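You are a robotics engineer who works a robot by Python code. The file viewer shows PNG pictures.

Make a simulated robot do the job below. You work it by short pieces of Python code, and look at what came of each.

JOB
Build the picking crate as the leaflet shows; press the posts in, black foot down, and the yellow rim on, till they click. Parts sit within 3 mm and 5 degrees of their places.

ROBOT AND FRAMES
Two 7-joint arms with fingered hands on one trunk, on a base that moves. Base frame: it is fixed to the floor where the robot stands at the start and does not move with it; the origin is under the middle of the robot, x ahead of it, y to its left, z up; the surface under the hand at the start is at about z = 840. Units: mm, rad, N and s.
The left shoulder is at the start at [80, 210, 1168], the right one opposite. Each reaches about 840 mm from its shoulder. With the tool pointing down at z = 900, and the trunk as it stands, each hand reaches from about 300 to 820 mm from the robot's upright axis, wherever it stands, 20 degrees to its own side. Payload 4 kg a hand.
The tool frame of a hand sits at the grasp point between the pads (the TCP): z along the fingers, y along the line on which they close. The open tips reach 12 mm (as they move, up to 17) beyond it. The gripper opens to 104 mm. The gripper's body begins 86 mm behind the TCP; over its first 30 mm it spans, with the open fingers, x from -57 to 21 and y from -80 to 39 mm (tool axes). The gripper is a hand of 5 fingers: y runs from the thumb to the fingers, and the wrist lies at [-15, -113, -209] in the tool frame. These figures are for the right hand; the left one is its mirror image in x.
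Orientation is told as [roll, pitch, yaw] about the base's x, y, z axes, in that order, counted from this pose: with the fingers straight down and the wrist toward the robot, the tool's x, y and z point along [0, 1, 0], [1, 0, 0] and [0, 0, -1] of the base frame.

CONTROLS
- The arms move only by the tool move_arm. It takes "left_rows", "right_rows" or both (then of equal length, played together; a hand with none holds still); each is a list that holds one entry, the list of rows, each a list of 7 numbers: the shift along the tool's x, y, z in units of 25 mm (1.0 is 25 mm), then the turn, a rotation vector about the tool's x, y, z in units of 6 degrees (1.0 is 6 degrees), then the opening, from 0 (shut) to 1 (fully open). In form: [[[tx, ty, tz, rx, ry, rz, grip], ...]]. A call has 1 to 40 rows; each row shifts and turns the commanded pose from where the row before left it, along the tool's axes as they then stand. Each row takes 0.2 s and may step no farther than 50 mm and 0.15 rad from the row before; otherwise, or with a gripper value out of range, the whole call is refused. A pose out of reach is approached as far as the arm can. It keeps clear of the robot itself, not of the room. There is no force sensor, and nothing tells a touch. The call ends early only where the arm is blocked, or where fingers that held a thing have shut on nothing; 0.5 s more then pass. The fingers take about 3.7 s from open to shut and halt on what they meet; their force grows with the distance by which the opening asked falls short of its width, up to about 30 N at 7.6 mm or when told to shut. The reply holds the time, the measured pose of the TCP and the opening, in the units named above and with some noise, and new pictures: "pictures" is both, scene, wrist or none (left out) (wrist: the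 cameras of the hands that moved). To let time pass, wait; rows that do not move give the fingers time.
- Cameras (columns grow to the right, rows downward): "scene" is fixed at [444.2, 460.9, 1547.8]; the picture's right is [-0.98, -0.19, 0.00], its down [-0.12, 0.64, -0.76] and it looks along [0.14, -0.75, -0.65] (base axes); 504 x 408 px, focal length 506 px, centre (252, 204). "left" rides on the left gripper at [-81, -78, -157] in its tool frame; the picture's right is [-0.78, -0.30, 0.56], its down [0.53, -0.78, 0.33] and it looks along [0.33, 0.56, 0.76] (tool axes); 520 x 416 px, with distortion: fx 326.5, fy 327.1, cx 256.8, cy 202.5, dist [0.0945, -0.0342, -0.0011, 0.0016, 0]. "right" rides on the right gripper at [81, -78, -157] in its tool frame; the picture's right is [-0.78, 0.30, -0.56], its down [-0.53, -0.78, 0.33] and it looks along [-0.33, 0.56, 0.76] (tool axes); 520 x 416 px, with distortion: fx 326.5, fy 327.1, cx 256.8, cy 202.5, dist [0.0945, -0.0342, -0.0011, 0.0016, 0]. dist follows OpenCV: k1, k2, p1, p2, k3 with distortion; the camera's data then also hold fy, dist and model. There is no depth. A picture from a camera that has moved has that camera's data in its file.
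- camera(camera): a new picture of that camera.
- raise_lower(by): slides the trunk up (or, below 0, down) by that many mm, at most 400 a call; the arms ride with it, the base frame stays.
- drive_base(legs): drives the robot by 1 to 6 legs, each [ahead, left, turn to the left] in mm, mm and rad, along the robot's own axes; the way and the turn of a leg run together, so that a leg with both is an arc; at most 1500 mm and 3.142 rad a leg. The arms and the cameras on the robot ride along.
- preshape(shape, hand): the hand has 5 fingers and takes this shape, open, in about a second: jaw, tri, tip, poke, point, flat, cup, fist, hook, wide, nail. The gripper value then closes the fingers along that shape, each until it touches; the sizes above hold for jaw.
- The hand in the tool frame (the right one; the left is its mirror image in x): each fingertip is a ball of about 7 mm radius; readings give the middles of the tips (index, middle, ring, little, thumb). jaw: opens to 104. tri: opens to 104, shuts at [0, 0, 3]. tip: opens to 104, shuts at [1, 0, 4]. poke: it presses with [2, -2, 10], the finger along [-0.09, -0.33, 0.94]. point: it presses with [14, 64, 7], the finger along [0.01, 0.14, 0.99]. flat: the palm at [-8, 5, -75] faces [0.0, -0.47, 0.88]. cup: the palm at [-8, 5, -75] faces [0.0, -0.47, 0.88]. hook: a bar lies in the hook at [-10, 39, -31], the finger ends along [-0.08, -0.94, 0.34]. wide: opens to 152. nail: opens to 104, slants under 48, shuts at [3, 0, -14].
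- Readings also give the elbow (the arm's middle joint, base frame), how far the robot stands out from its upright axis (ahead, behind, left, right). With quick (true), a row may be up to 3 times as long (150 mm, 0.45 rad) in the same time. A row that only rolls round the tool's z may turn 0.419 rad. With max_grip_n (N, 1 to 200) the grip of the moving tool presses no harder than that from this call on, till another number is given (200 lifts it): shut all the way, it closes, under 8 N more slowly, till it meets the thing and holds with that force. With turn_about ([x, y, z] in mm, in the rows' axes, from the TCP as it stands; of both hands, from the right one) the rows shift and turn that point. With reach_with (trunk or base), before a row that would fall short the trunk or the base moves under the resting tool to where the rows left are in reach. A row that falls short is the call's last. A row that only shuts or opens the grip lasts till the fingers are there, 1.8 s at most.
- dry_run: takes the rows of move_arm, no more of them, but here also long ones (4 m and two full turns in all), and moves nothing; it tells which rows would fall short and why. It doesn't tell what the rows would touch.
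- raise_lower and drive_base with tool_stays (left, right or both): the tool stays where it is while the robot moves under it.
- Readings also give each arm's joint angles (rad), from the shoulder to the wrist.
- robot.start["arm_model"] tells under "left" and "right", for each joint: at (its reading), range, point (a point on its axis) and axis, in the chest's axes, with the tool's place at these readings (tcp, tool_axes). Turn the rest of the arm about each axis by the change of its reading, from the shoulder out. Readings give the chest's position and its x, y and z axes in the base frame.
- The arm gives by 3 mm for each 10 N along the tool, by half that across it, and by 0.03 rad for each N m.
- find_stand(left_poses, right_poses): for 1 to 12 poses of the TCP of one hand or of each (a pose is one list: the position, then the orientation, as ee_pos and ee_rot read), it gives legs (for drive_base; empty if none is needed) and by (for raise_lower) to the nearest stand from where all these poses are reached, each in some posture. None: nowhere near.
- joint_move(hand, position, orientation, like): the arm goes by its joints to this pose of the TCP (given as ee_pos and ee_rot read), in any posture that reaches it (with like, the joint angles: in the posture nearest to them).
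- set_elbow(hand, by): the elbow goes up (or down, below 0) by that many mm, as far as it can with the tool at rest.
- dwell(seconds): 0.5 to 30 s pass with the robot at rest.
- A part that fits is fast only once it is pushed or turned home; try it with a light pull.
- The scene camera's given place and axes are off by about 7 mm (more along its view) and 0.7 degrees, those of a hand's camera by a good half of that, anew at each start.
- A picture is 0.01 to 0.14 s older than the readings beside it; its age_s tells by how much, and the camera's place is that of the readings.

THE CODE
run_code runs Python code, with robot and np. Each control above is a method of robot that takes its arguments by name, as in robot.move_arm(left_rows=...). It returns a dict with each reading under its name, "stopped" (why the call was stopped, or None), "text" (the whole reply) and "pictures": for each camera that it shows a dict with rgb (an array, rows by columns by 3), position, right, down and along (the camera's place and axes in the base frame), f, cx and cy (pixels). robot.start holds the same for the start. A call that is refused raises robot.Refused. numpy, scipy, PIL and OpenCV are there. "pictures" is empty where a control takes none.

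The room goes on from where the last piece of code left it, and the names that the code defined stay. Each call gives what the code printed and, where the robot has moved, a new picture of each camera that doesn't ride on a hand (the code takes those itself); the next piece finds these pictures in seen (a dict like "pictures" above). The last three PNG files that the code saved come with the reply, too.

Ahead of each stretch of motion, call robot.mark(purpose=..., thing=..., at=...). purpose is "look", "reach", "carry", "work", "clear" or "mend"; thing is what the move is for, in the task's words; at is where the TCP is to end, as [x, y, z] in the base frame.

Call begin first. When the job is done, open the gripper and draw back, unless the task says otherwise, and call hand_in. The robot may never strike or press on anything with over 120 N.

Request:
begin()

```text
The code runs in /workdir/runs/start0.
time_s: 0.0
left_ee_pos: [575.7, -42.2, 1159.3]
left_ee_rot: [0.0, 0.001, -0.001]
left_finger_gap: 103.6
left_shape: jaw
left_fingertips: [[-6.6, 57.5, 3.3], [11.7, 59.5, 4.3], [28.4, 59.5, -0.3], [42.8, 57.2, -19.0], [0.4, -59.1, 2.4]]
left_joint angles: [-0.496, 1.445, -0.105, 1.108, -0.229, -1.976, 0.386]
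left_elbow: [344.0, 67.1, 1110.8]
right_ee_pos: [405.7, -400.0, 1037.9]
right_ee_rot: [0.003, 0.002, 0.0]
right_finger_gap: 103.6
right_shape: jaw
right_fingertips: [[5.9, 58.4, 2.7], [-11.6, 59.1, 3.2], [-28.2, 59.9, 0.3], [-43.2, 57.0, -18.5], [-0.1, -58.8, 1.8]]
right_joint angles: [1.173, 0.946, -0.475, 1.951, 0.937, -2.014, -0.003]
right_elbow: [161.6, -427.6, 978.6]
trunk travel left (down, up): [-543.0, 297.0]
robot x, y, heading: [-1.4, 1.5, -0.001]
stands out: [651.0, 270.0, 296.0, 502.0]
chest position: [3.2, -2.0, 1168.6]
chest axes: [[1.0, 0.0, -0.0026], [0.0, 1.0, 0.0016], [0.0026, -0.0016, 1.0]]
at 0 s; pictures: scene
```

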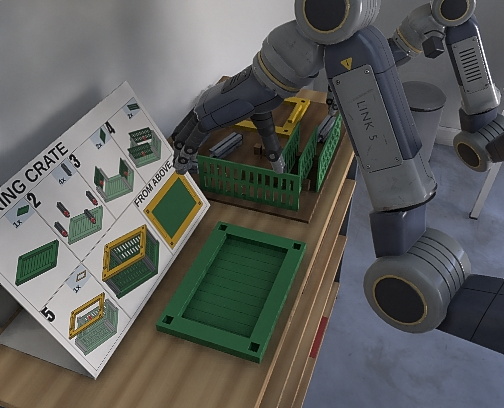

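```python
from PIL import Image
import cv2, json
print(robot.start.keys())
print(robot.start['arm_model'])
def save(p,name,scale=2):
    im=Image.fromarray(p['rgb']); im=im.resize((int(im.width*scale),int(im.height*scale)),Image.LANCZOS); im.save(name)
pics={}
for c in ['scene','left','right']:
    r=robot.camera(camera=c)
    p=r['pictures'][c]; pics[c]=p
    print(c,{k:v for k,v in p.items() if k!='rgb'})
    save(p,c+'.png',2.5)
print(r['text'])
```

```text
dict_keys(['stopped', 'text', 'time_s', 'left_ee_pos', 'left_ee_rot', 'left_finger_gap', 'left_shape', 'left_fingertips', 'left_joint angles', 'left_elbow', 'right_ee_pos', 'right_ee_rot', 'right_finger_gap', 'right_shape', 'right_fingertips', 'right_joint angles', 'right_elbow', 'trunk travel left (down, up)', 'robot x, y, heading', 'stands out', 'chest position', 'chest axes', 'pictures', 'arm_model'])
{'left': {'at': [-0.49585, 1.44513, -0.10542, 1.10916, -0.22899, -1.97606, 0.38624], 'range': [[-1.8675, 1.8675], [-1.15192, 2.16421], [-2.56563, 2.56563], [0.03491, 2.56563], [-2.86234, 2.86234], [-2.00713, 2.00713], [-3.00197, 3.00197]], 'point': [[76.8, 212.0, 70.0], [77.0, 211.9, 0.0], [155.5, 169.4, -11.0], [337.7, 73.2, -56.5], [364.8, 47.2, 34.1], [454.6, -23.1, 203.3], [496.9, -23.2, 147.5]], 'axis': [[-0.0026, 0.0016, 1.0], [-0.4757, -0.8796, 0.0002], [-0.873, 0.4722, 0.1223], [-0.4844, -0.8686, -0.1043], [-0.4399, 0.3449, -0.8292], [-0.3, -0.9267, -0.2262], [-0.6044, 0.0012, 0.7966]], 'slides': [False, False, False, False, False, False, False], 'tcp': [568.7, -38.4, -5.5], 'tool_axes': [[-0.0001, 1.0, -0.0016], [1.0, 0.0001, 0.0033], [0.0033, -0.0016, -1.0]]}, 'right': {'at': [1.17373, 0.9451, -0.47525, 1.95215, 0.93654, -2.01428, -0.00384], 'range': [[-1.8675, 1.8675], [-1.15192, 2.16421], [-2.56563, 2.56563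], [0.03491, 2.56563], [-2.86234, 2.86234], [-2.00713, 2.00713], [-3.00197, 3.00197]], 'point': [[76.8, -208.0, 70.6], [77.0, -208.1, 0.6], [105.3, -275.5, -51.9], [159.0, -426.6, -188.9], [192.7, -410.7, -98.2], [286.5, -411.0, 83.0], [328.8, -411.1, 27.2]], 'axis': [[0.0026, -0.0016, -1.0], [-0.9222, -0.3867, -0.0018], [0.315, -0.7485, -0.5836], [-0.7173, -0.5904, 0.37], [0.4596, -0.0018, 0.8881], [-0.0032, -1.0, -0.0004], [0.605, -0.0017, -0.7962]], 'slides': [False, False, False, False, False, False, False], 'tcp': [400.8, -396.5, -125.8], 'tool_axes': [[0.0001, 1.0, -0.002], [1.0, -0.0001, 0.004], [0.004, -0.002, -1.0]]}}
scene {'position': array([ 444.2,  460.9, 1547.8]), 'right': array([-0.9823, -0.1874,  0.    ]), 'down': array([-0.1215,  0.6372, -0.761 ]), 'along': array([ 0.1426, -0.7476, -0.6487]), 'f': 506.1, 'cx': 252.0, 'cy': 204.0, 'age_s': 0.021}
left {'position': array([ 497.6, -122.4, 1315.1]), 'right': array([-0.2973, -0.7754, -0.5573]), 'down': array([-0.7772,  0.5354, -0.3304]), 'along': array([ 0.5546,  0.3349, -0.7618]), 'f': 326.5, 'cx': 256.8, 'cy': 202.5, 'fy': 327.1, 'dist': array([ 0.0945, -0.0342, -0.0011,  0.0016,  0.    ]), 'model': 'radial', 'age_s': 0.041}
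right {'position': array([ 328.4, -318.6, 1195.7]), 'right': array([ 0.297 , -0.7766,  0.5556]), 'down': array([-0.7775, -0.5344, -0.3315]), 'along': array([ 0.5543, -0.3335, -0.7626]), 'f': 326.5, 'cx': 256.8, 'cy': 202.5, 'fy': 327.1, 'dist': array([ 0.0945, -0.0342, -0.0011,  0.0016,  0.    ]), 'model': 'radial', 'age_s': 0.013}
taken
at 0 s; pictures: scene.png, left.png, right.png
```

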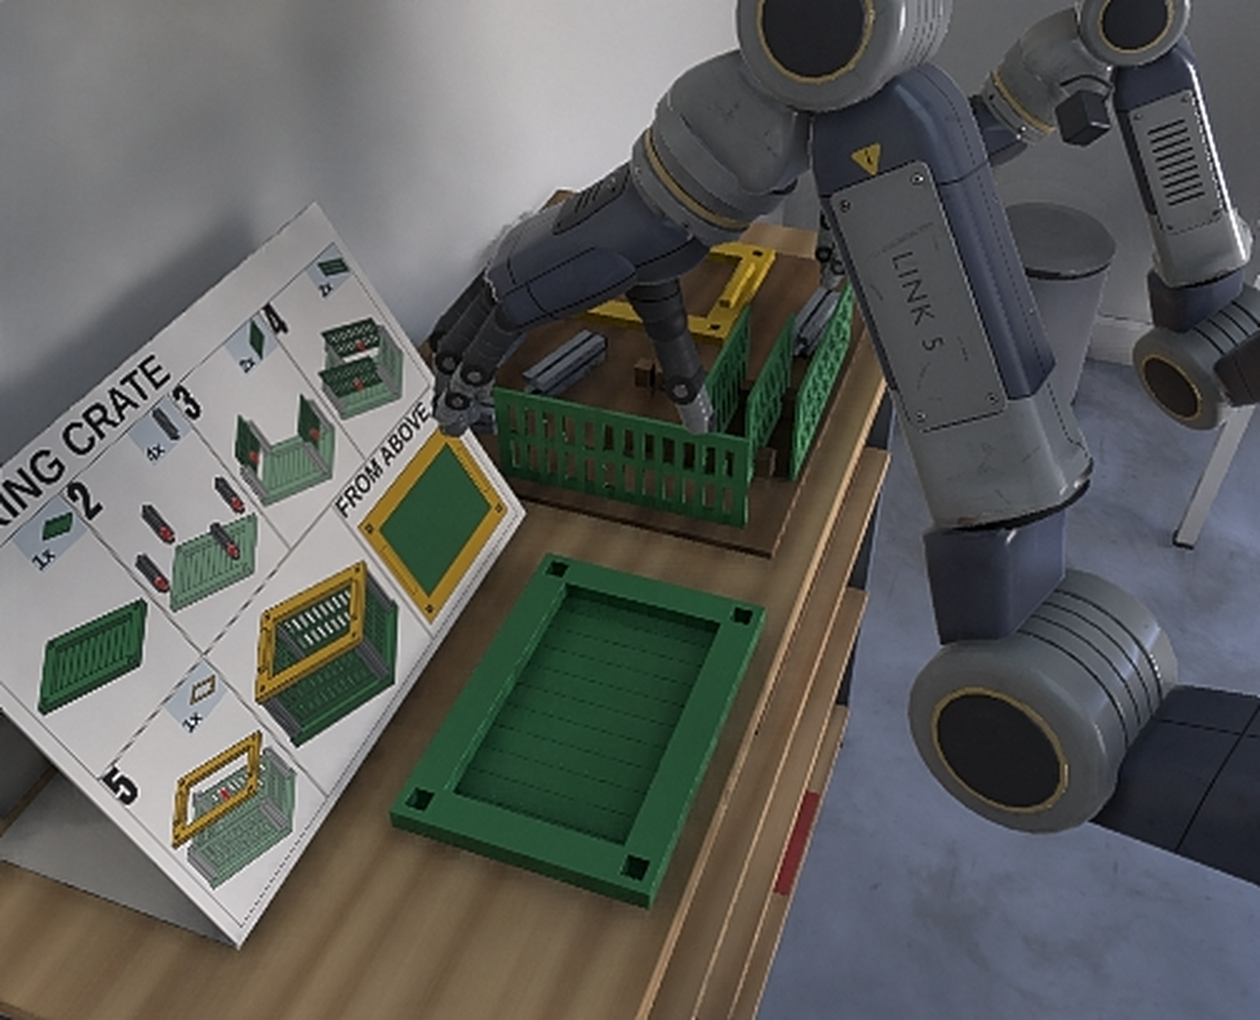

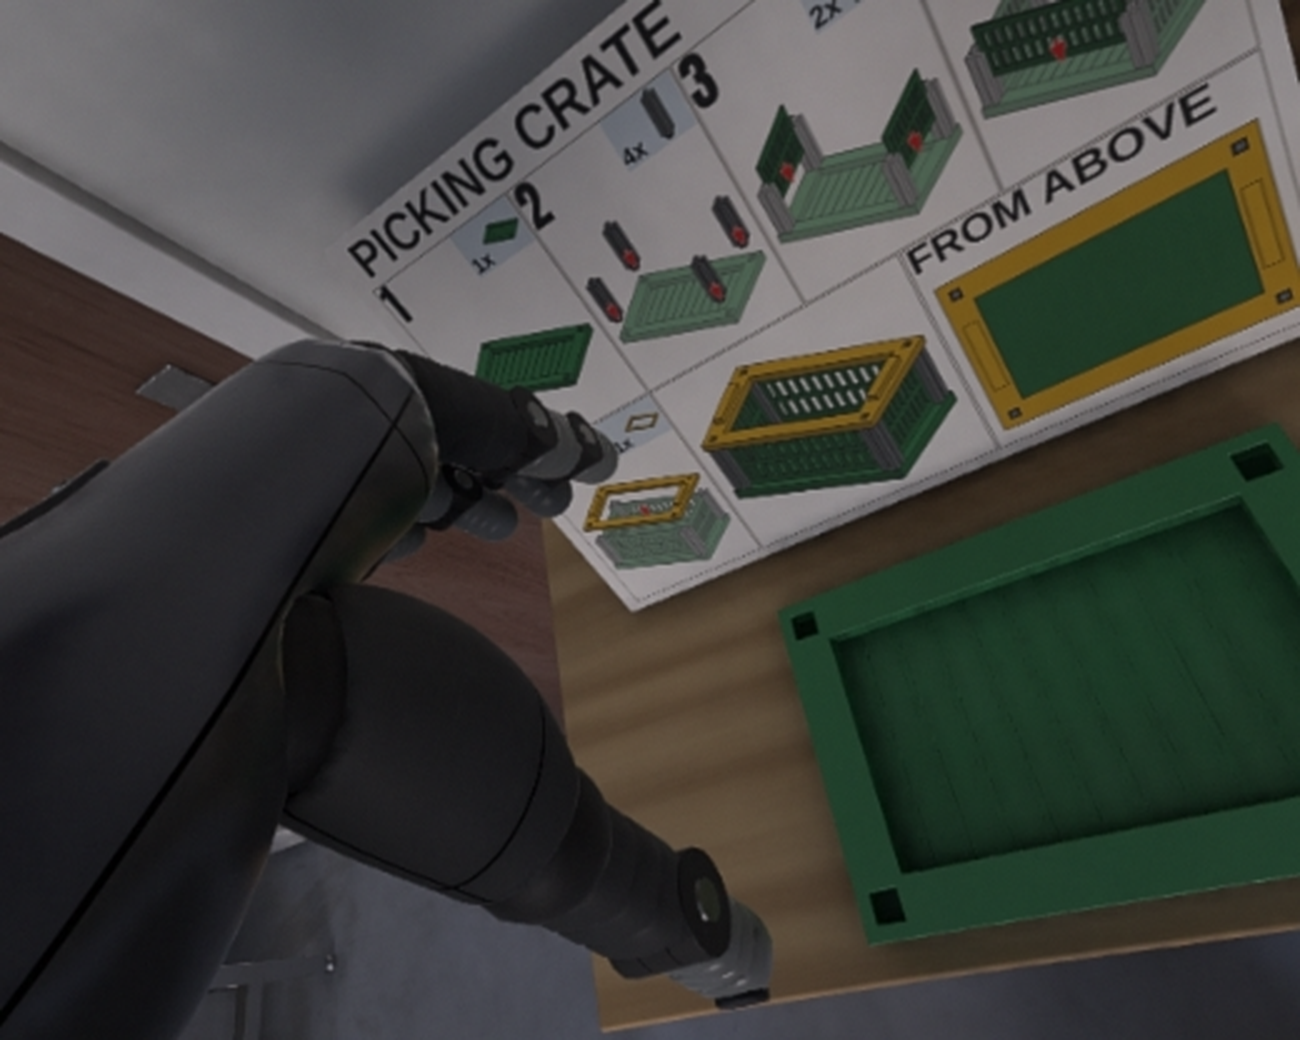

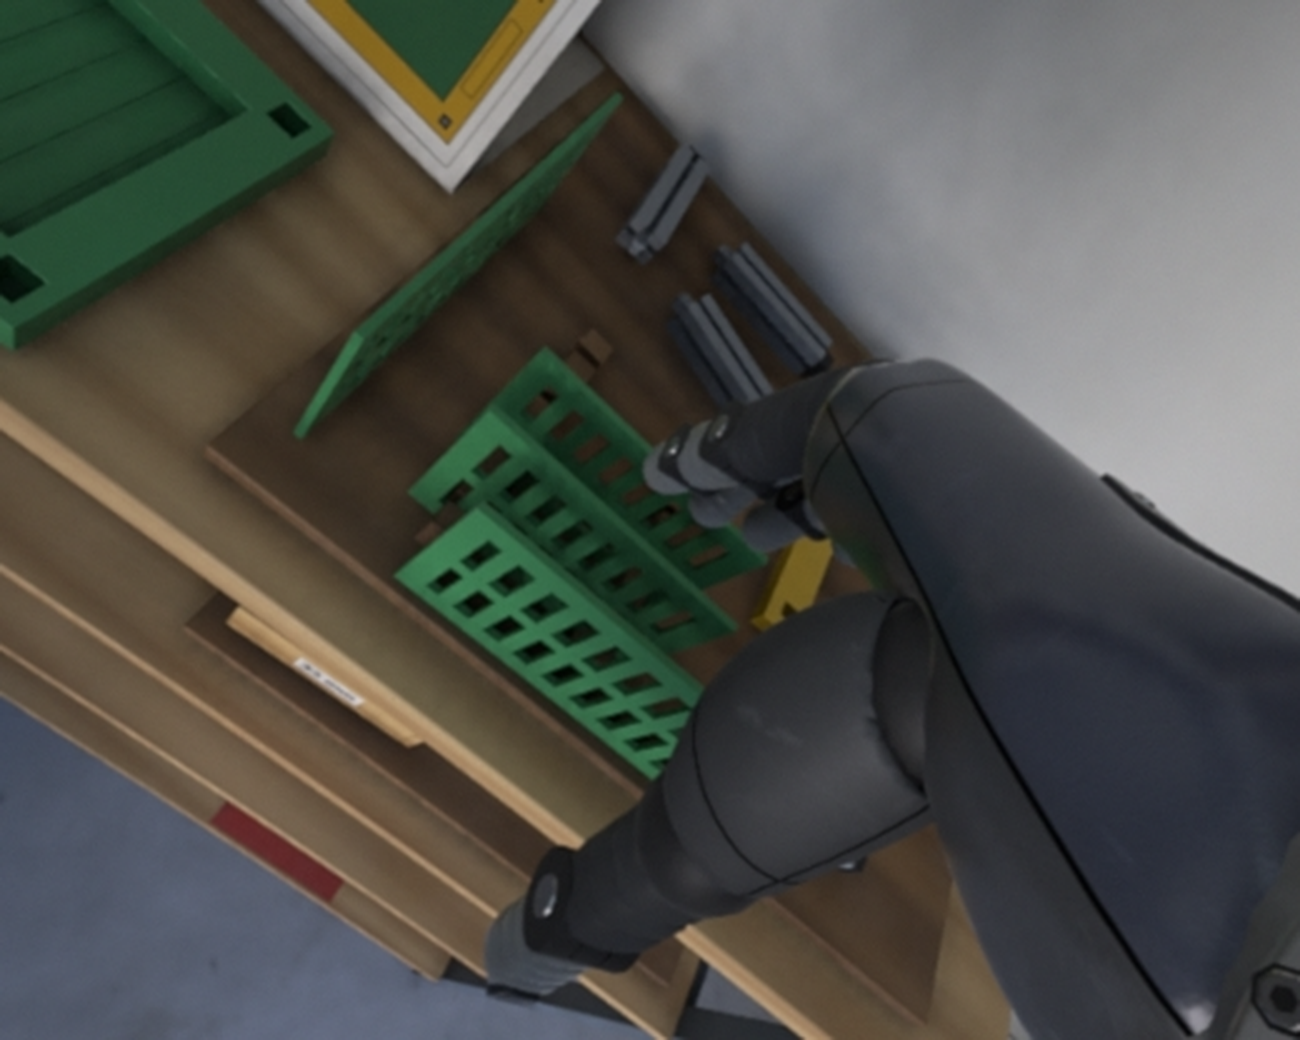

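```python
def grab(c,n=4):
    ps=[robot.camera(camera=c)['pictures'][c] for i in range(n)]
    p=dict(ps[-1]); p['rgb']=np.mean([q['rgb'].astype(float) for q in ps],0).round().astype(np.uint8)
    for k in ['position','right','down','along']: p[k]=np.mean([q[k] for q in ps],0)
    return p
def crop(p,box,name,scale=6,gain=1.0,gamma=1.0,grid=None):
    x0,y0,x1,y1=box
    a=p['rgb'][y0:y1,x0:x1].astype(float)/255
    a=np.clip(a*gain,0,1)**gamma
    im=cv2.resize((a*255).astype(np.uint8),None,fx=scale,fy=scale,interpolation=cv2.INTER_CUBIC)
    if grid:
        for x in range((x0//grid+1)*grid,x1,grid):
            X=int((x-x0+0.5)*scale); cv2.line(im,(X,0),(X,10),(255,255,0),1); cv2.putText(im,str(x),(X+2,22),0,0.45,(255,255,0),1)
            for y in range((y0//grid+1)*grid,y1,grid):
                cv2.circle(im,(X,int((y-y0+0.5)*scale)),1,(255,255,0),-1)
        for y in range((y0//grid+1)*grid,y1,grid):
            Y=int((y-y0+0.5)*scale); cv2.line(im,(0,Y),(10,Y),(255,255,0),1); cv2.putText(im,str(y),(12,Y+4),0,0.45,(255,255,0),1)
    Image.fromarray(im).save(name)
S0=grab('scene',6);L0=grab('left',6);R0=grab('right',6)
print(robot.camera(camera='scene')['text'])
crop(L0,(180,0,400,150),'a.png',6,1.5)
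crop(L0,(200,100,420,250),'b.png',6,1.5)
crop(S0,(0,70,220,390),'c.png',4,1.3)
```

```text
taken
at 0 s; pictures: a.png, b.png, c.png
```

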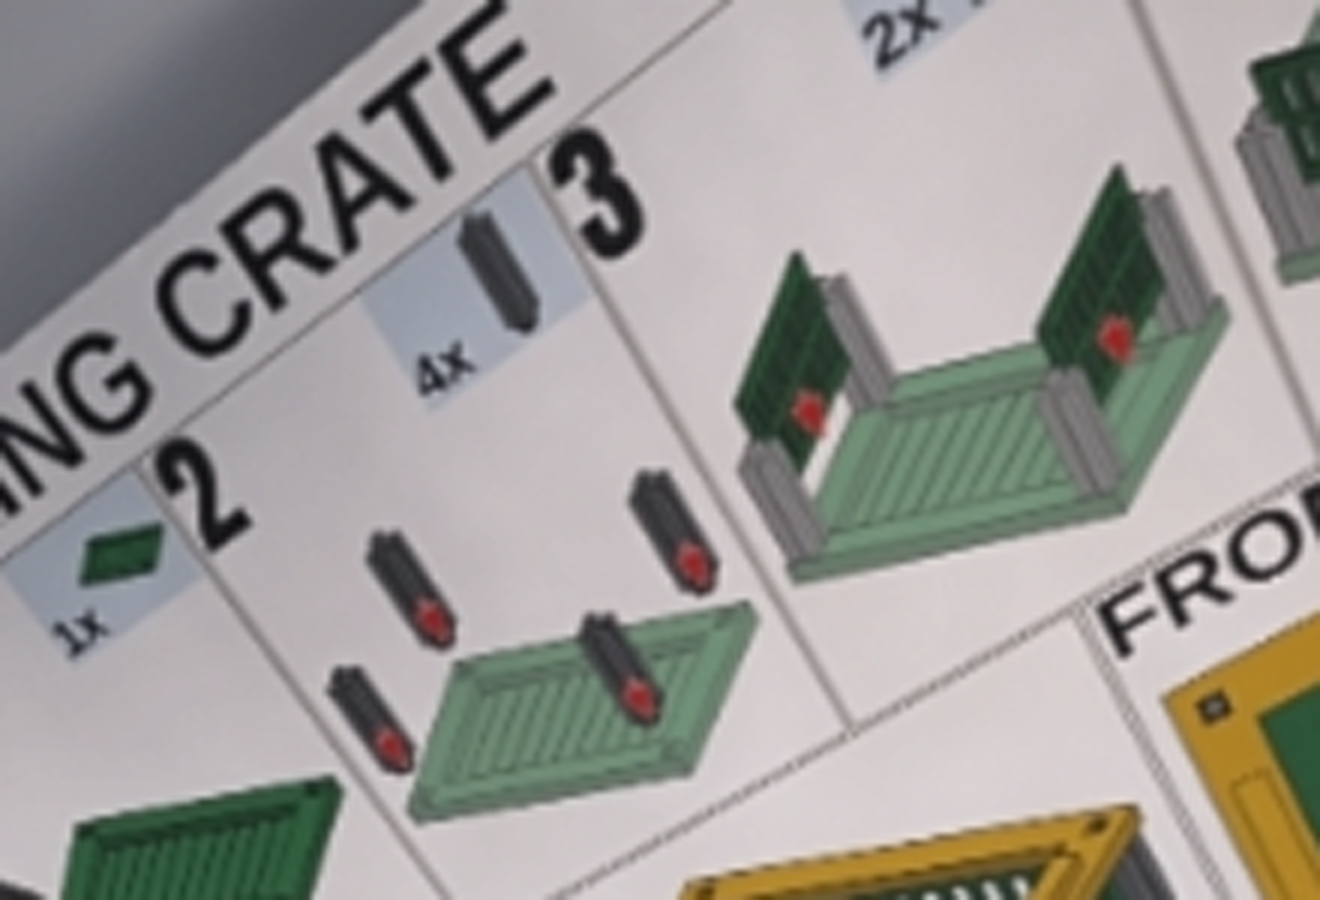

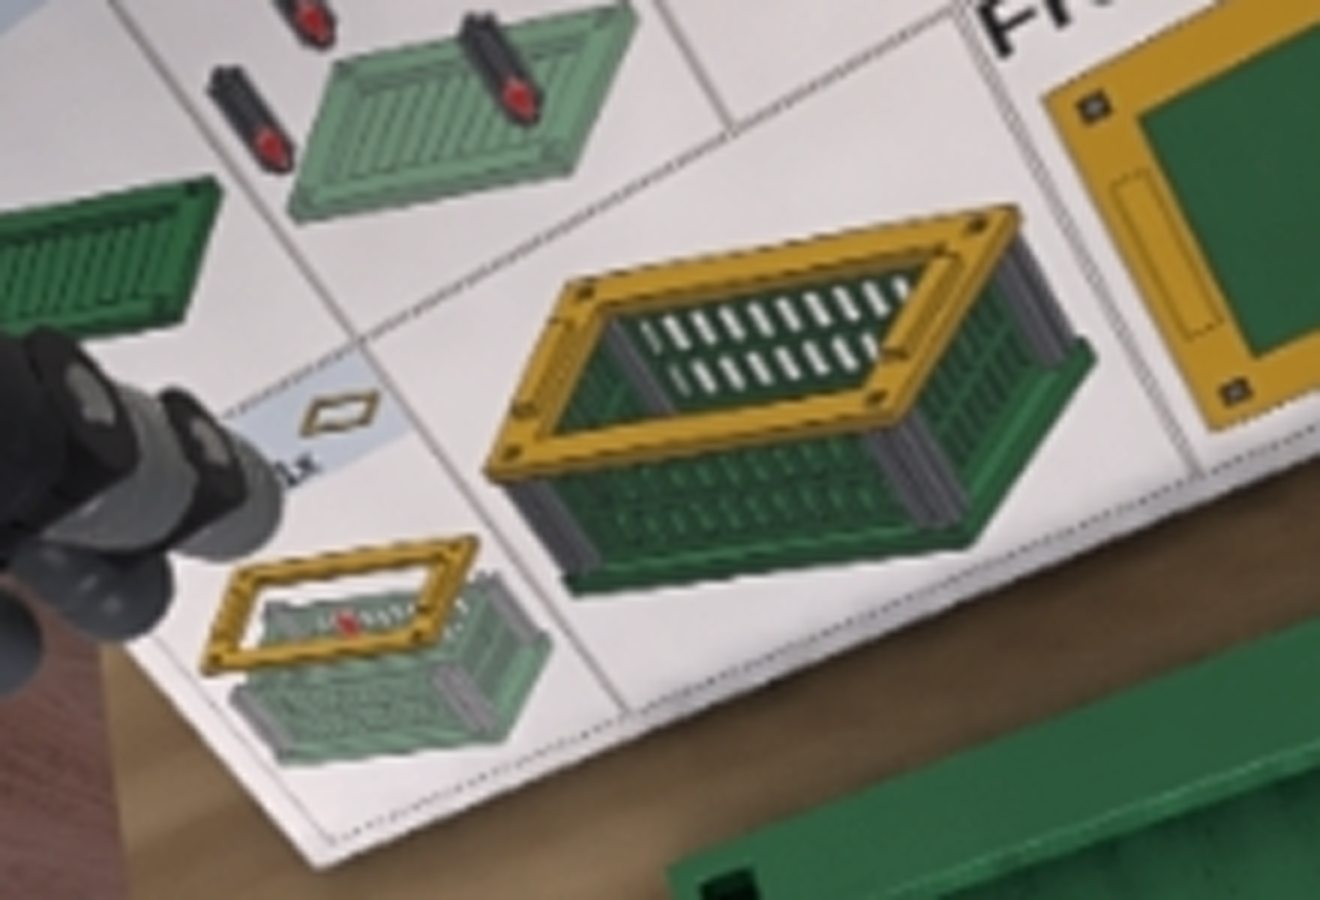

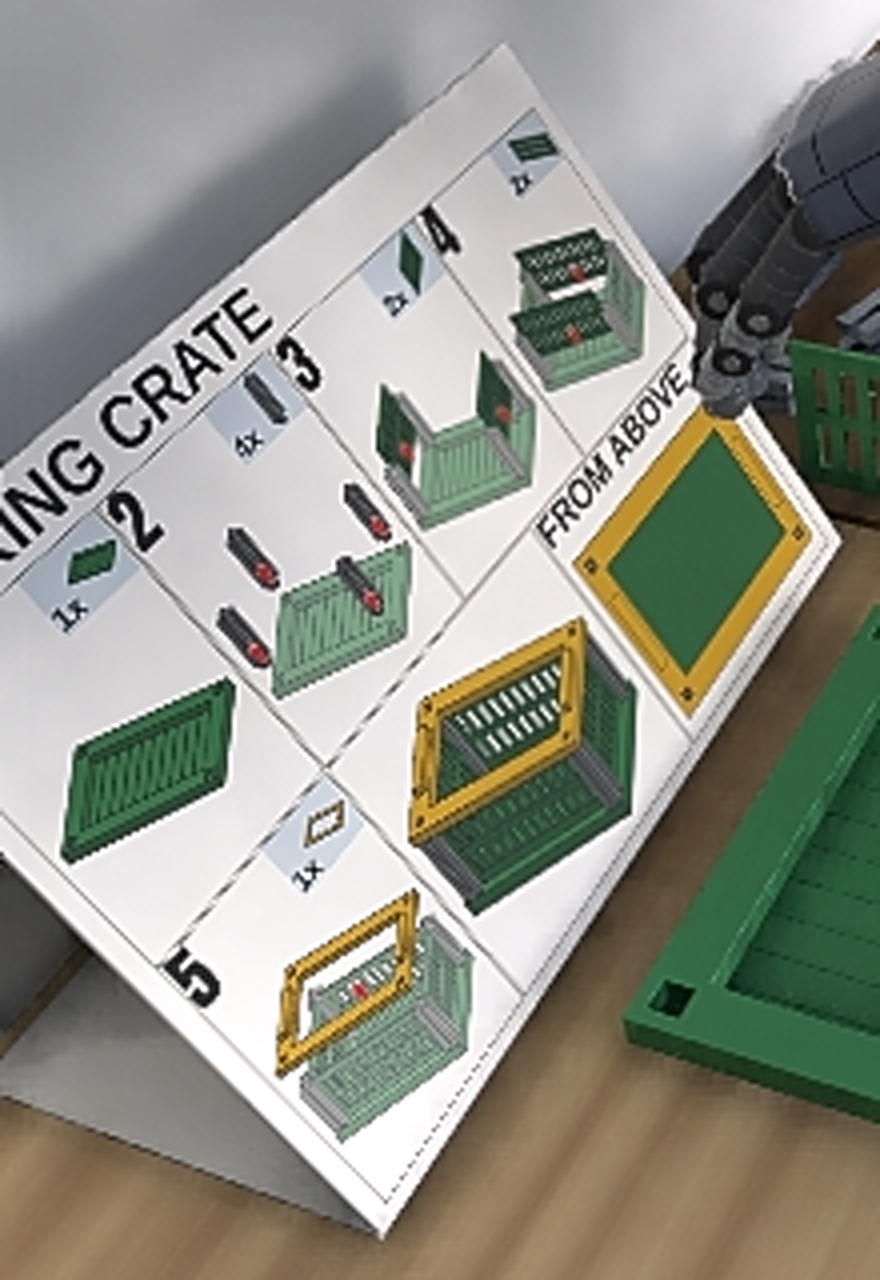

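```python
def camR(p):
    R=np.array([p['right'],p['down'],p['along']],float).T
    u,s,vt=np.linalg.svd(R); return u@vt
def K(p): return np.array([[p['f'],0,p['cx']],[0,p.get('fy',p['f']),p['cy']],[0,0,1.]])
def D(p): return np.array(p.get('dist',np.zeros(5)),float)
def ray(p,uv):
    n=cv2.undistortPoints(np.array([[uv]],float),K(p),D(p))[0,0]
    d=camR(p)@np.array([n[0],n[1],1]); return np.array(p['position'],float),d/np.linalg.norm(d)
def onz(p,uv,z):
    o,d=ray(p,uv); return o+d*(z-o[2])/d[2]
def proj(p,P):
    P=np.atleast_2d(np.array(P,float)); c=(P-p['position'])@camR(p)
    return cv2.projectPoints(c.reshape(-1,1,3),np.zeros(3),np.zeros(3),K(p),D(p))[0].reshape(-1,2)
def tri(obs):
    A=np.zeros((3,3));b=np.zeros(3)
    rs=[ray(p,uv) for p,uv in obs]
    for o,d in rs:
        M=np.eye(3)-np.outer(d,d);A+=M;b+=M@o
    X=np.linalg.solve(A,b)
    return X,[round(float(np.linalg.norm(np.cross(X-o,d))),1) for o,d in rs]
def ortho(p,z,xr,yr,name=None,s=3,gain=1.3,grid=50,gamma=1.0):
    # picture: up = +x, left = +y
    xs=np.arange(xr[1],xr[0],-1/s); ys=np.arange(yr[1],yr[0],-1/s)
    Y,X=np.meshgrid(ys,xs); P=np.stack([X,Y,np.full_like(X,z)],-1).reshape(-1,3)
    c=(P-p['position'])@camR(p); x=c[:,0]/c[:,2];y=c[:,1]/c[:,2]
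    k1,k2,p1,p2,k3=D(p); r2=x*x+y*y; f=1+k1*r2+k2*r2*r2
    xd=x*f+2*p1*x*y+p2*(r2+2*x*x); yd=y*f+p1*(r2+2*y*y)+2*p2*x*y
    u=xd*p['f']+p['cx']; v=yd*p.get('fy',p['f'])+p['cy']; bad=(r2>1.6)|(c[:,2]<=0); u[bad]=-10
    im=cv2.remap(p['rgb'],u.reshape(X.shape).astype(np.float32),v.reshape(X.shape).astype(np.float32),cv2.INTER_CUBIC)
    im=(np.clip(im/255.*gain,0,1)**gamma*255).astype(np.uint8)
    if grid:
        for x in range(int(np.ceil(xr[0]/grid))*grid,int(xr[1]),grid):
            r=int((xr[1]-x)*s); cv2.putText(im,str(x),(2,r+4),0,0.45,(255,255,0),1)
            for y in range(int(np.ceil(yr[0]/grid))*grid,int(yr[1]),grid):
                cc=int((yr[1]-y)*s); cv2.drawMarker(im,(cc,r),(255,255,0),cv2.MARKER_CROSS,5,1)
        for y in range(int(np.ceil(yr[0]/grid))*grid,int(yr[1]),grid):
            cv2.putText(im,str(y),(int((yr[1]-y)*s)-12,12),0,0.45,(255,255,0),1)
    if name: Image.fromarray(im).save(name)
    return im
np.set_printoptions(precision=1,suppress=True,linewidth=150)
crop(R0,(225,40,355,180),'a.png',9,2.0,grid=10)
crop(S0,(160,70,360,240),'b.png',7,1.5,grid=10)
crop(R0,(70,20,330,330),'c.png',4,1.5,grid=20)
```

```text
at 0 s; pictures: a.png, b.png, c.png
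```

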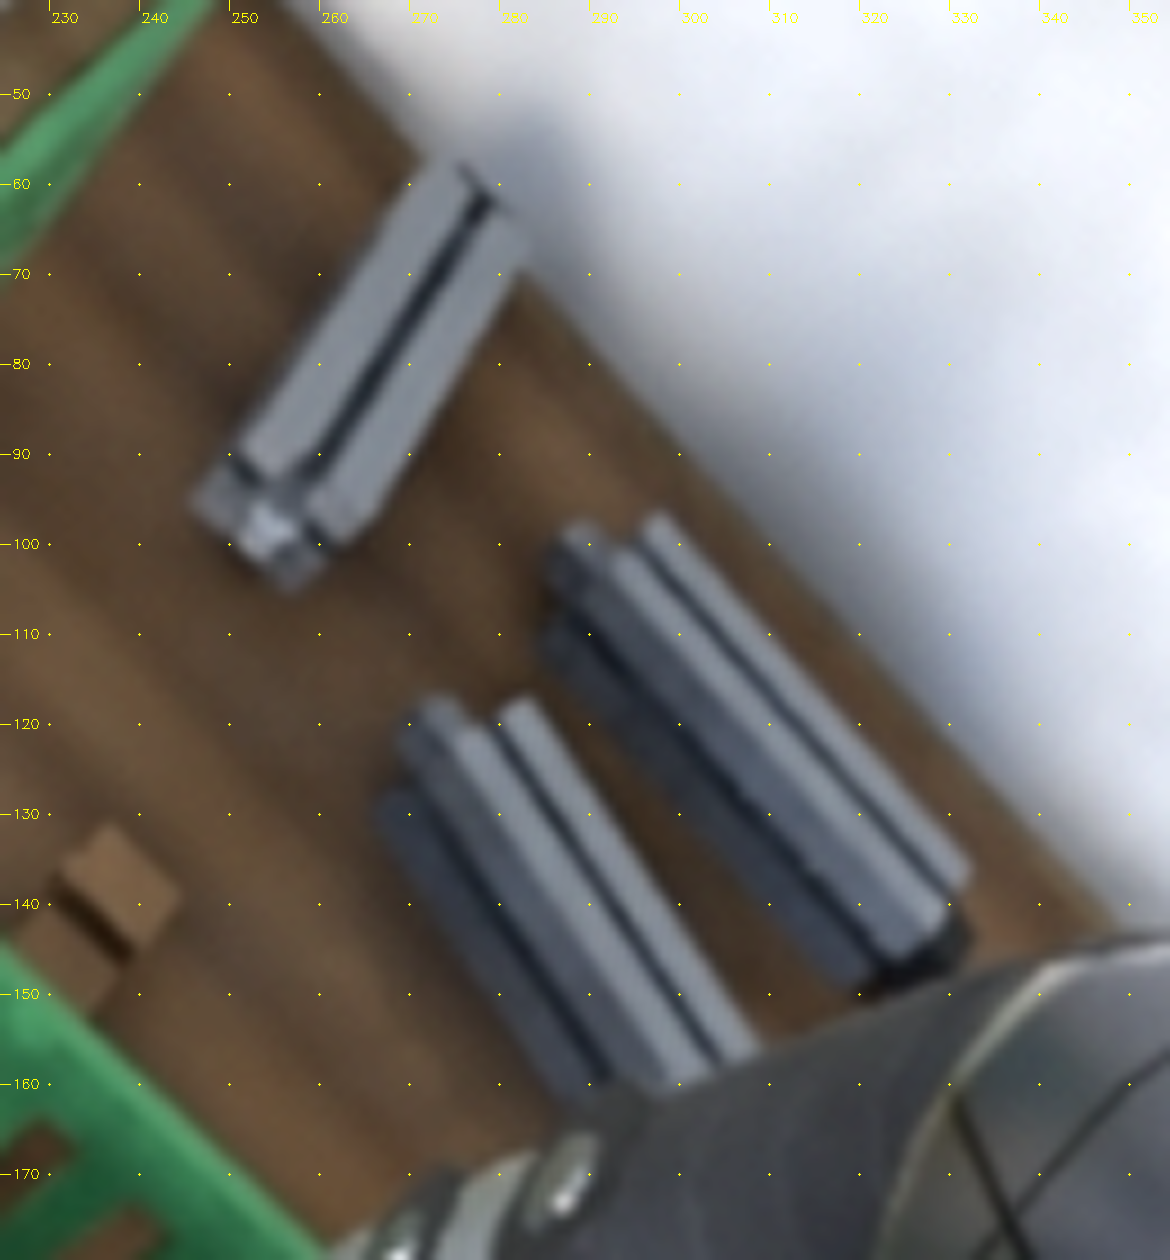

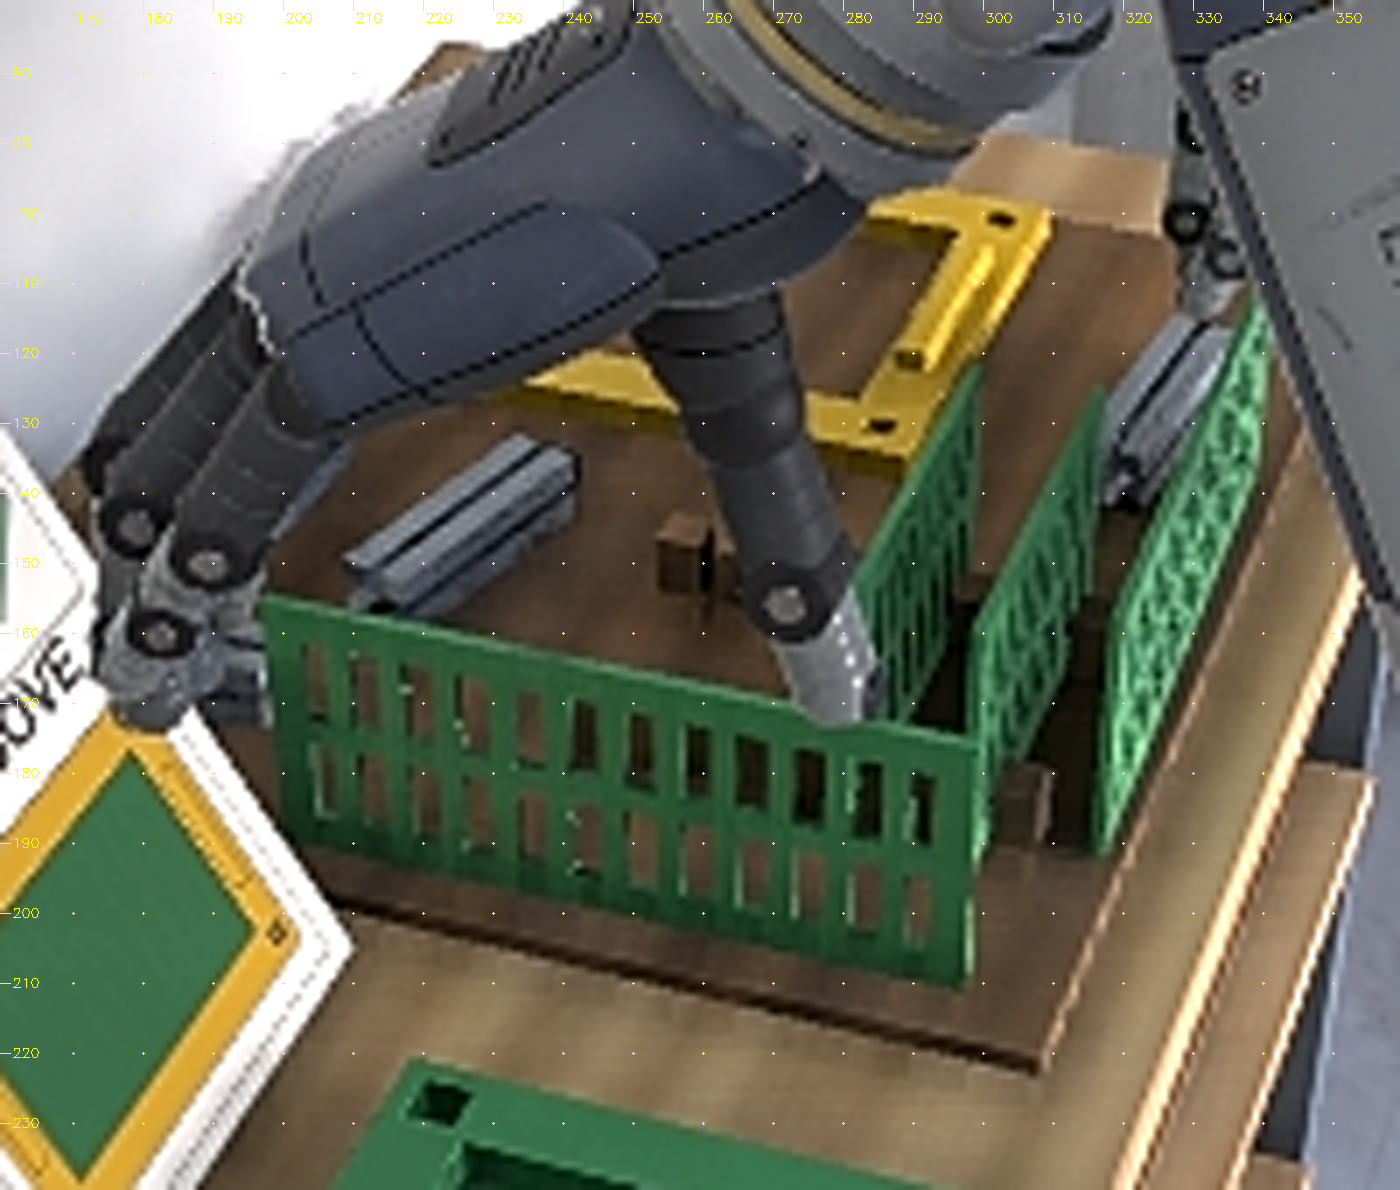

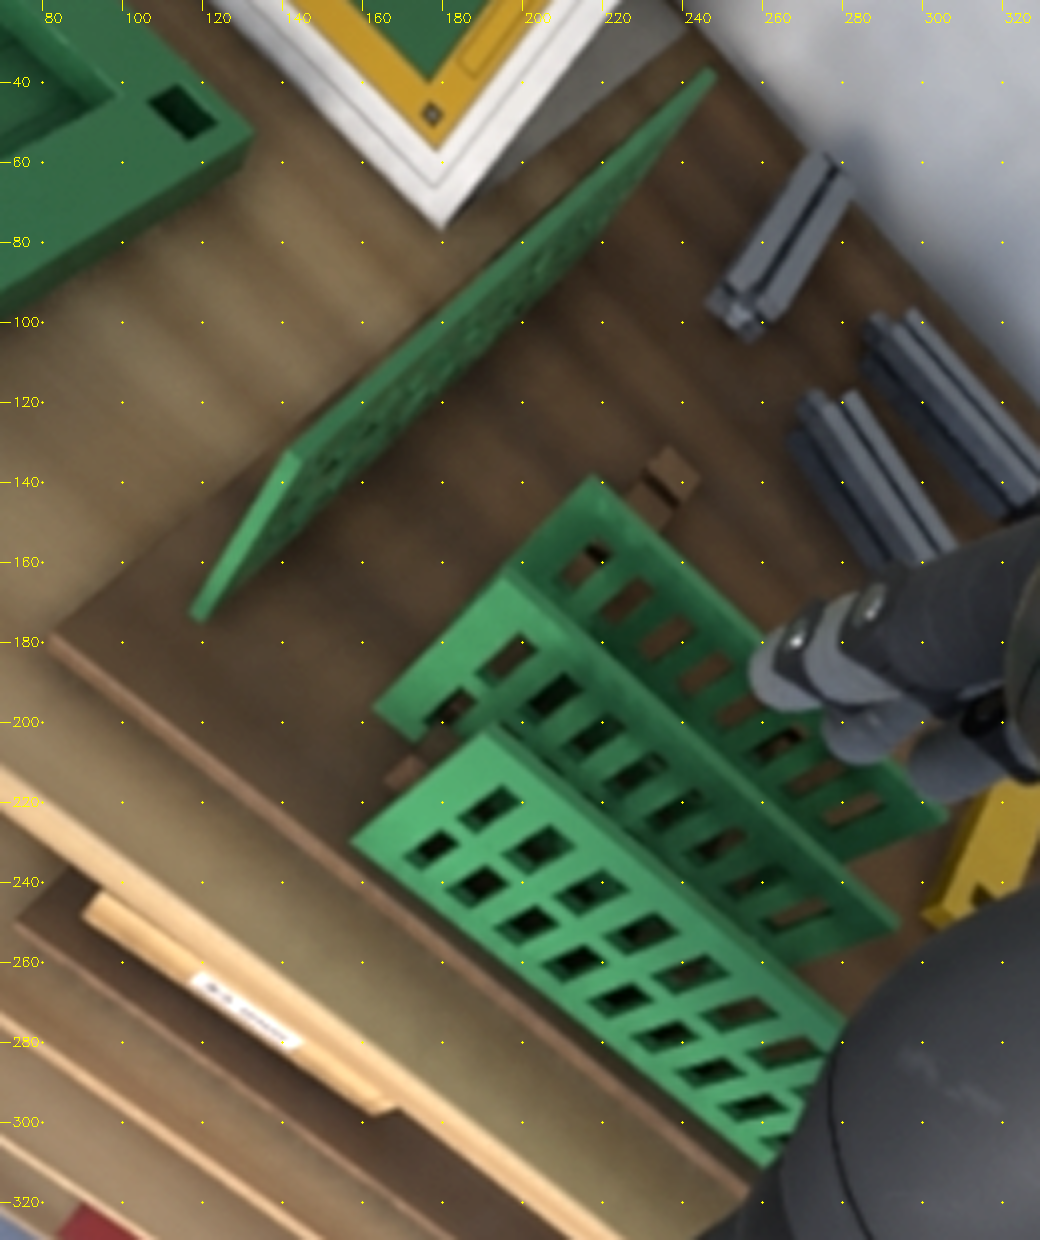

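```python
crop(S0,(145,210,315,370),'a.png',7,1.5,grid=10)
crop(L0,(300,160,520,390),'b.png',5,1.8,grid=10)
crop(R0,(0,0,150,150),'c.png',7,1.8,grid=10)
```

```text
at 0 s; pictures: a.png, b.png, c.png
```

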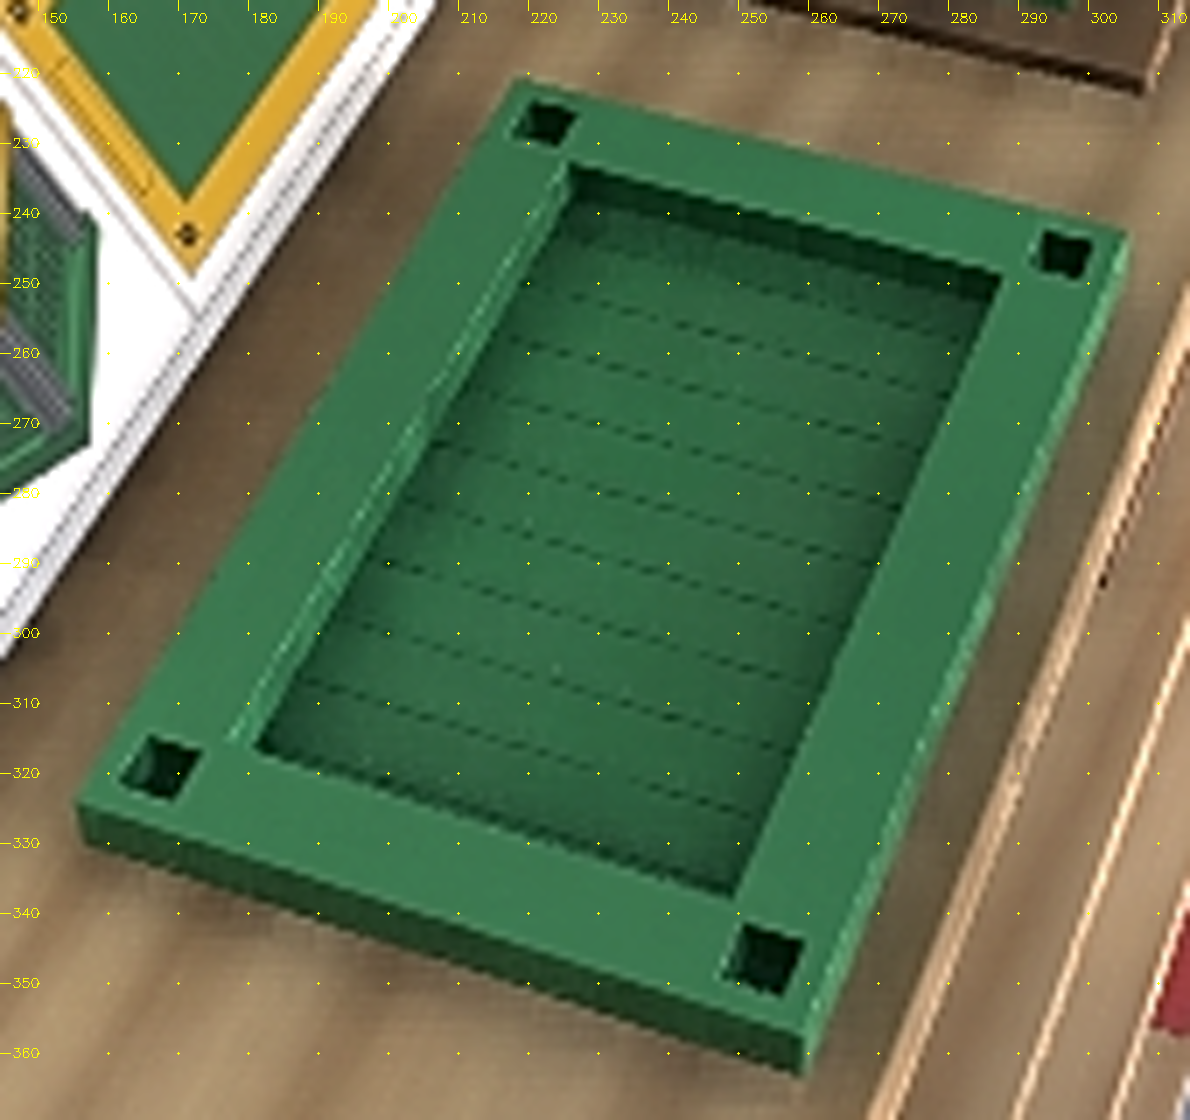

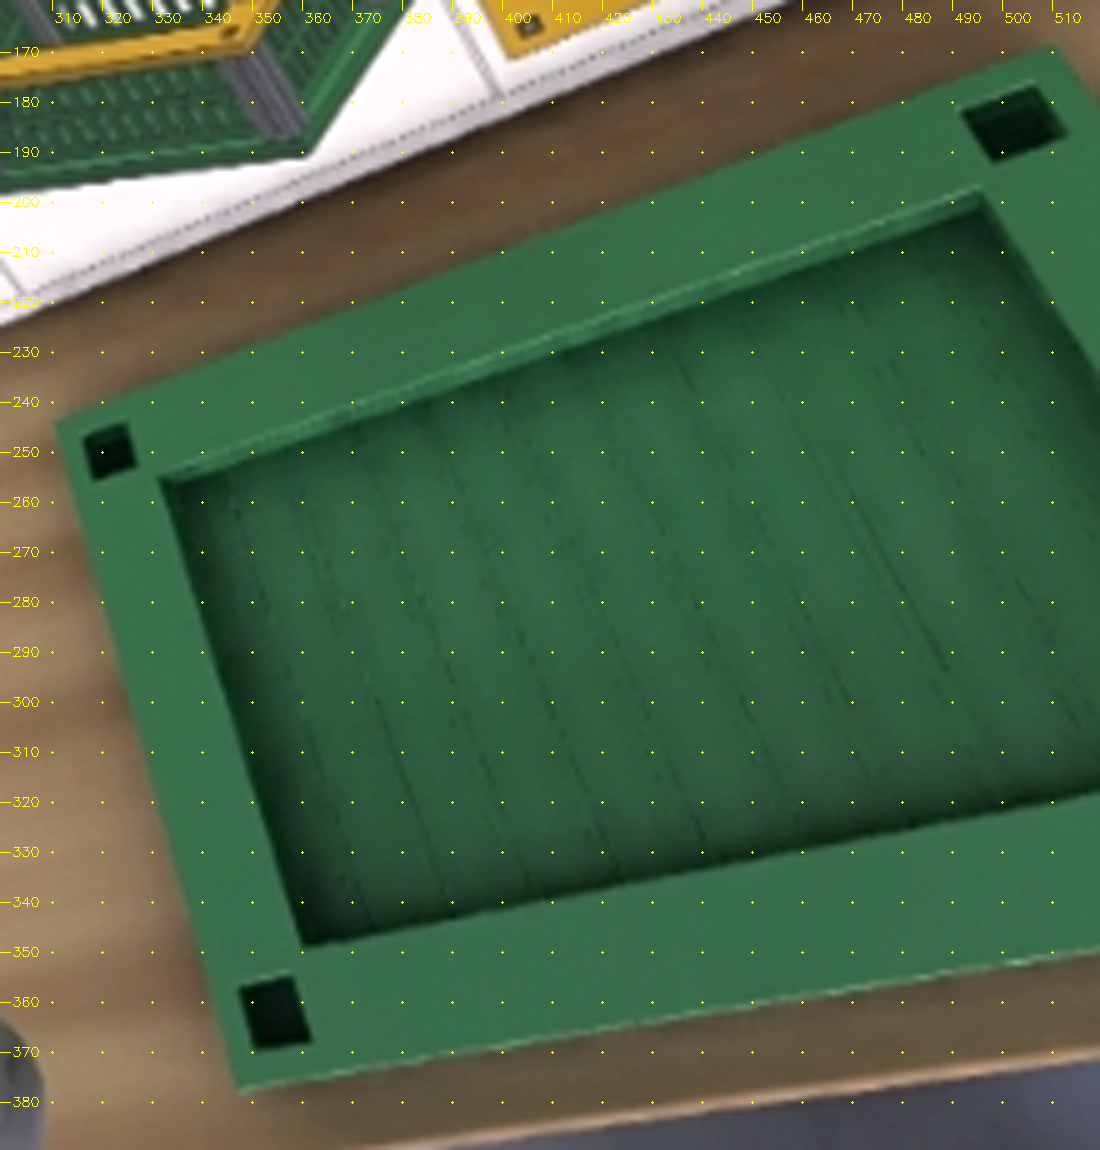

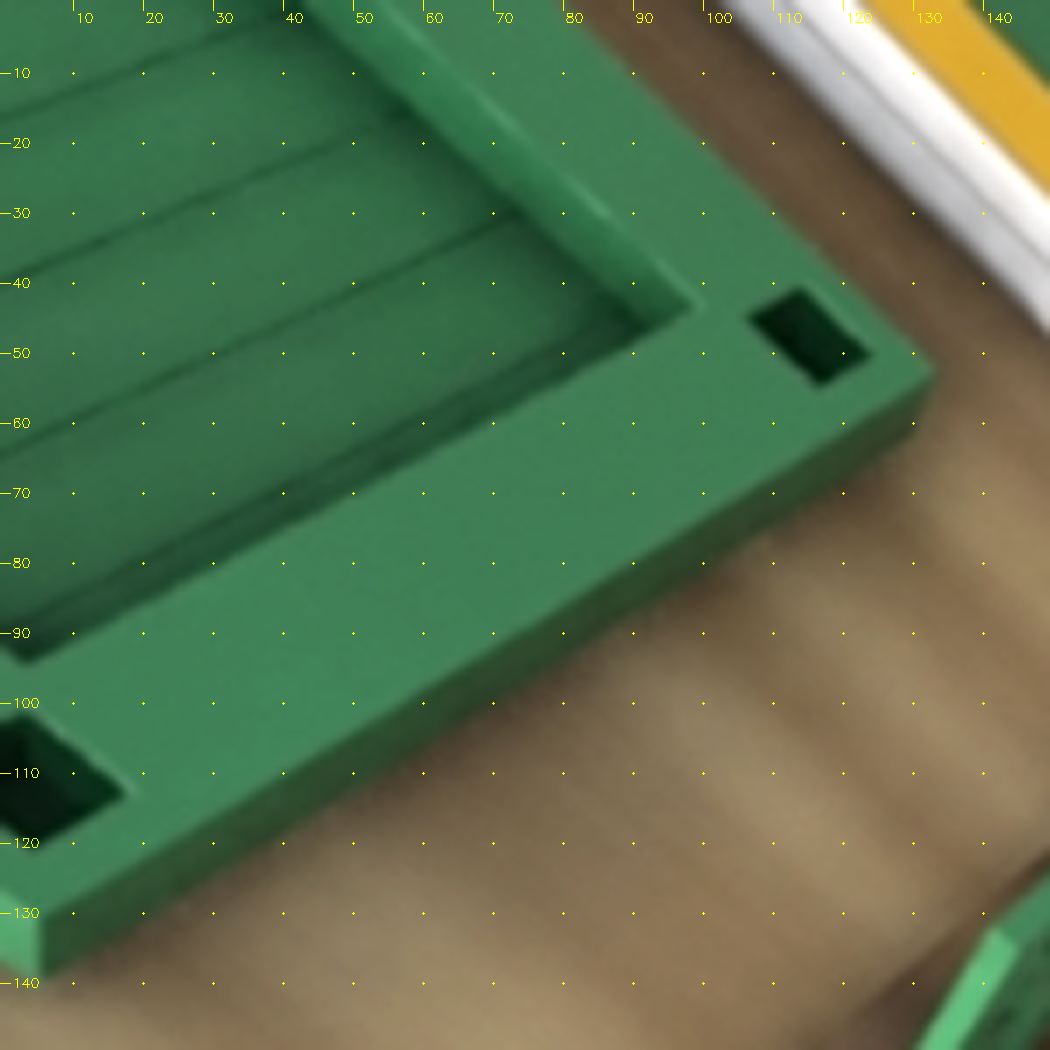

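```python
# holes: FL (far, left), FR, NL, NR
print('FL',tri([(S0,(167.4,319.3)),(L0,(321.4,249.7))]))
print('NL',tri([(S0,(253.6,346.6)),(L0,(354.6,362.3))]))
print('FR',tri([(S0,(222.4,227.2)),(L0,(502.2,184.3))]),tri([(S0,(222.4,227.2)),(R0,(115.1,47.7))]),tri([(L0,(502.2,184.3)),(R0,(115.1,47.7))]))
print('NR',tri([(S0,(296.4,245.8)),(R0,(3.6,110.8))]))
print('corner NR top',tri([(S0,(305.7,242.9)),(R0,(5.3,130.7))]))
print('long wall A top far',tri([(S0,(196.5,154.5)),(R0,(247.5,37))]))
print('long wall A top near',tri([(S0,(299,175.2)),(R0,(142.8,133.3))]))
print('long wall A bot near',tri([(S0,(297.3,211)),(R0,(117,172.5))]))
print('board corner',tri([(S0,(307.5,220.5)),(R0,(83.3,178))]))
print('long wall B top',tri([(S0,(319,157)),(R0,(192,201))]))
print('long wall B bot',tri([(S0,(317.8,192)),(R0,(157,230))]))
print('short1 top',tri([(S0,(299,158)),(R0,(196.5,162))]),tri([(S0,(317,125)),(R0,(294,250.5))]))
print('short2 top',tri([(S0,(299,122)),(R0,(306,224))]))
ortho(S0,860,(300,850),(-950,350),'a.png',1.2)
ortho(R0,860,(300,850),(-950,0),'b.png',1.6)
ortho(L0,860,(300,850),(-300,450),'c.png',1.6)
```

```text
FL (array([673.5,  -1. , 884.7]), [3.9, 3.9])
NL (array([530.9,  22.7, 882.9]), [5.6, 5.6])
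FR (array([ 633. , -213.8,  897.2]), [3.6, 3.6]) (array([ 631. , -229.3,  876.6]), [4.6, 4.6]) (array([ 650.4, -222.6,  851.6]), [2.1, 2.1])
NR (array([ 486.8, -206.2,  879.9]), [1.0, 1.0])
corner NR top (array([ 471.3, -217.5,  879.8]), [0.4, 0.4])
long wall A top far (array([ 707.5, -341.1,  955. ]), [8.7, 8.7])
long wall A top near (array([ 496.2, -308.2,  962.6]), [5.3, 5.3])
long wall A bot near (array([ 495.7, -305.4,  877.2]), [2.8, 2.8])
board corner (array([ 473.3, -284.8,  874.5]), [2.0, 2.0])
long wall B top (array([ 464.1, -367.1,  968.4]), [5.0, 5.0])
long wall B bot (array([ 460.8, -365.8,  883.8]), [2.4, 2.4])
short1 top (array([ 501.5, -356.2,  966.8]), [6.7, 6.7]) (array([ 477.6, -473.6,  972.8]), [7.3, 7.3])
short2 top (array([ 516.8, -484.4,  967.4]), [8.7, 8.7])
at 0 s; pictures: a.png, b.png, c.png
```

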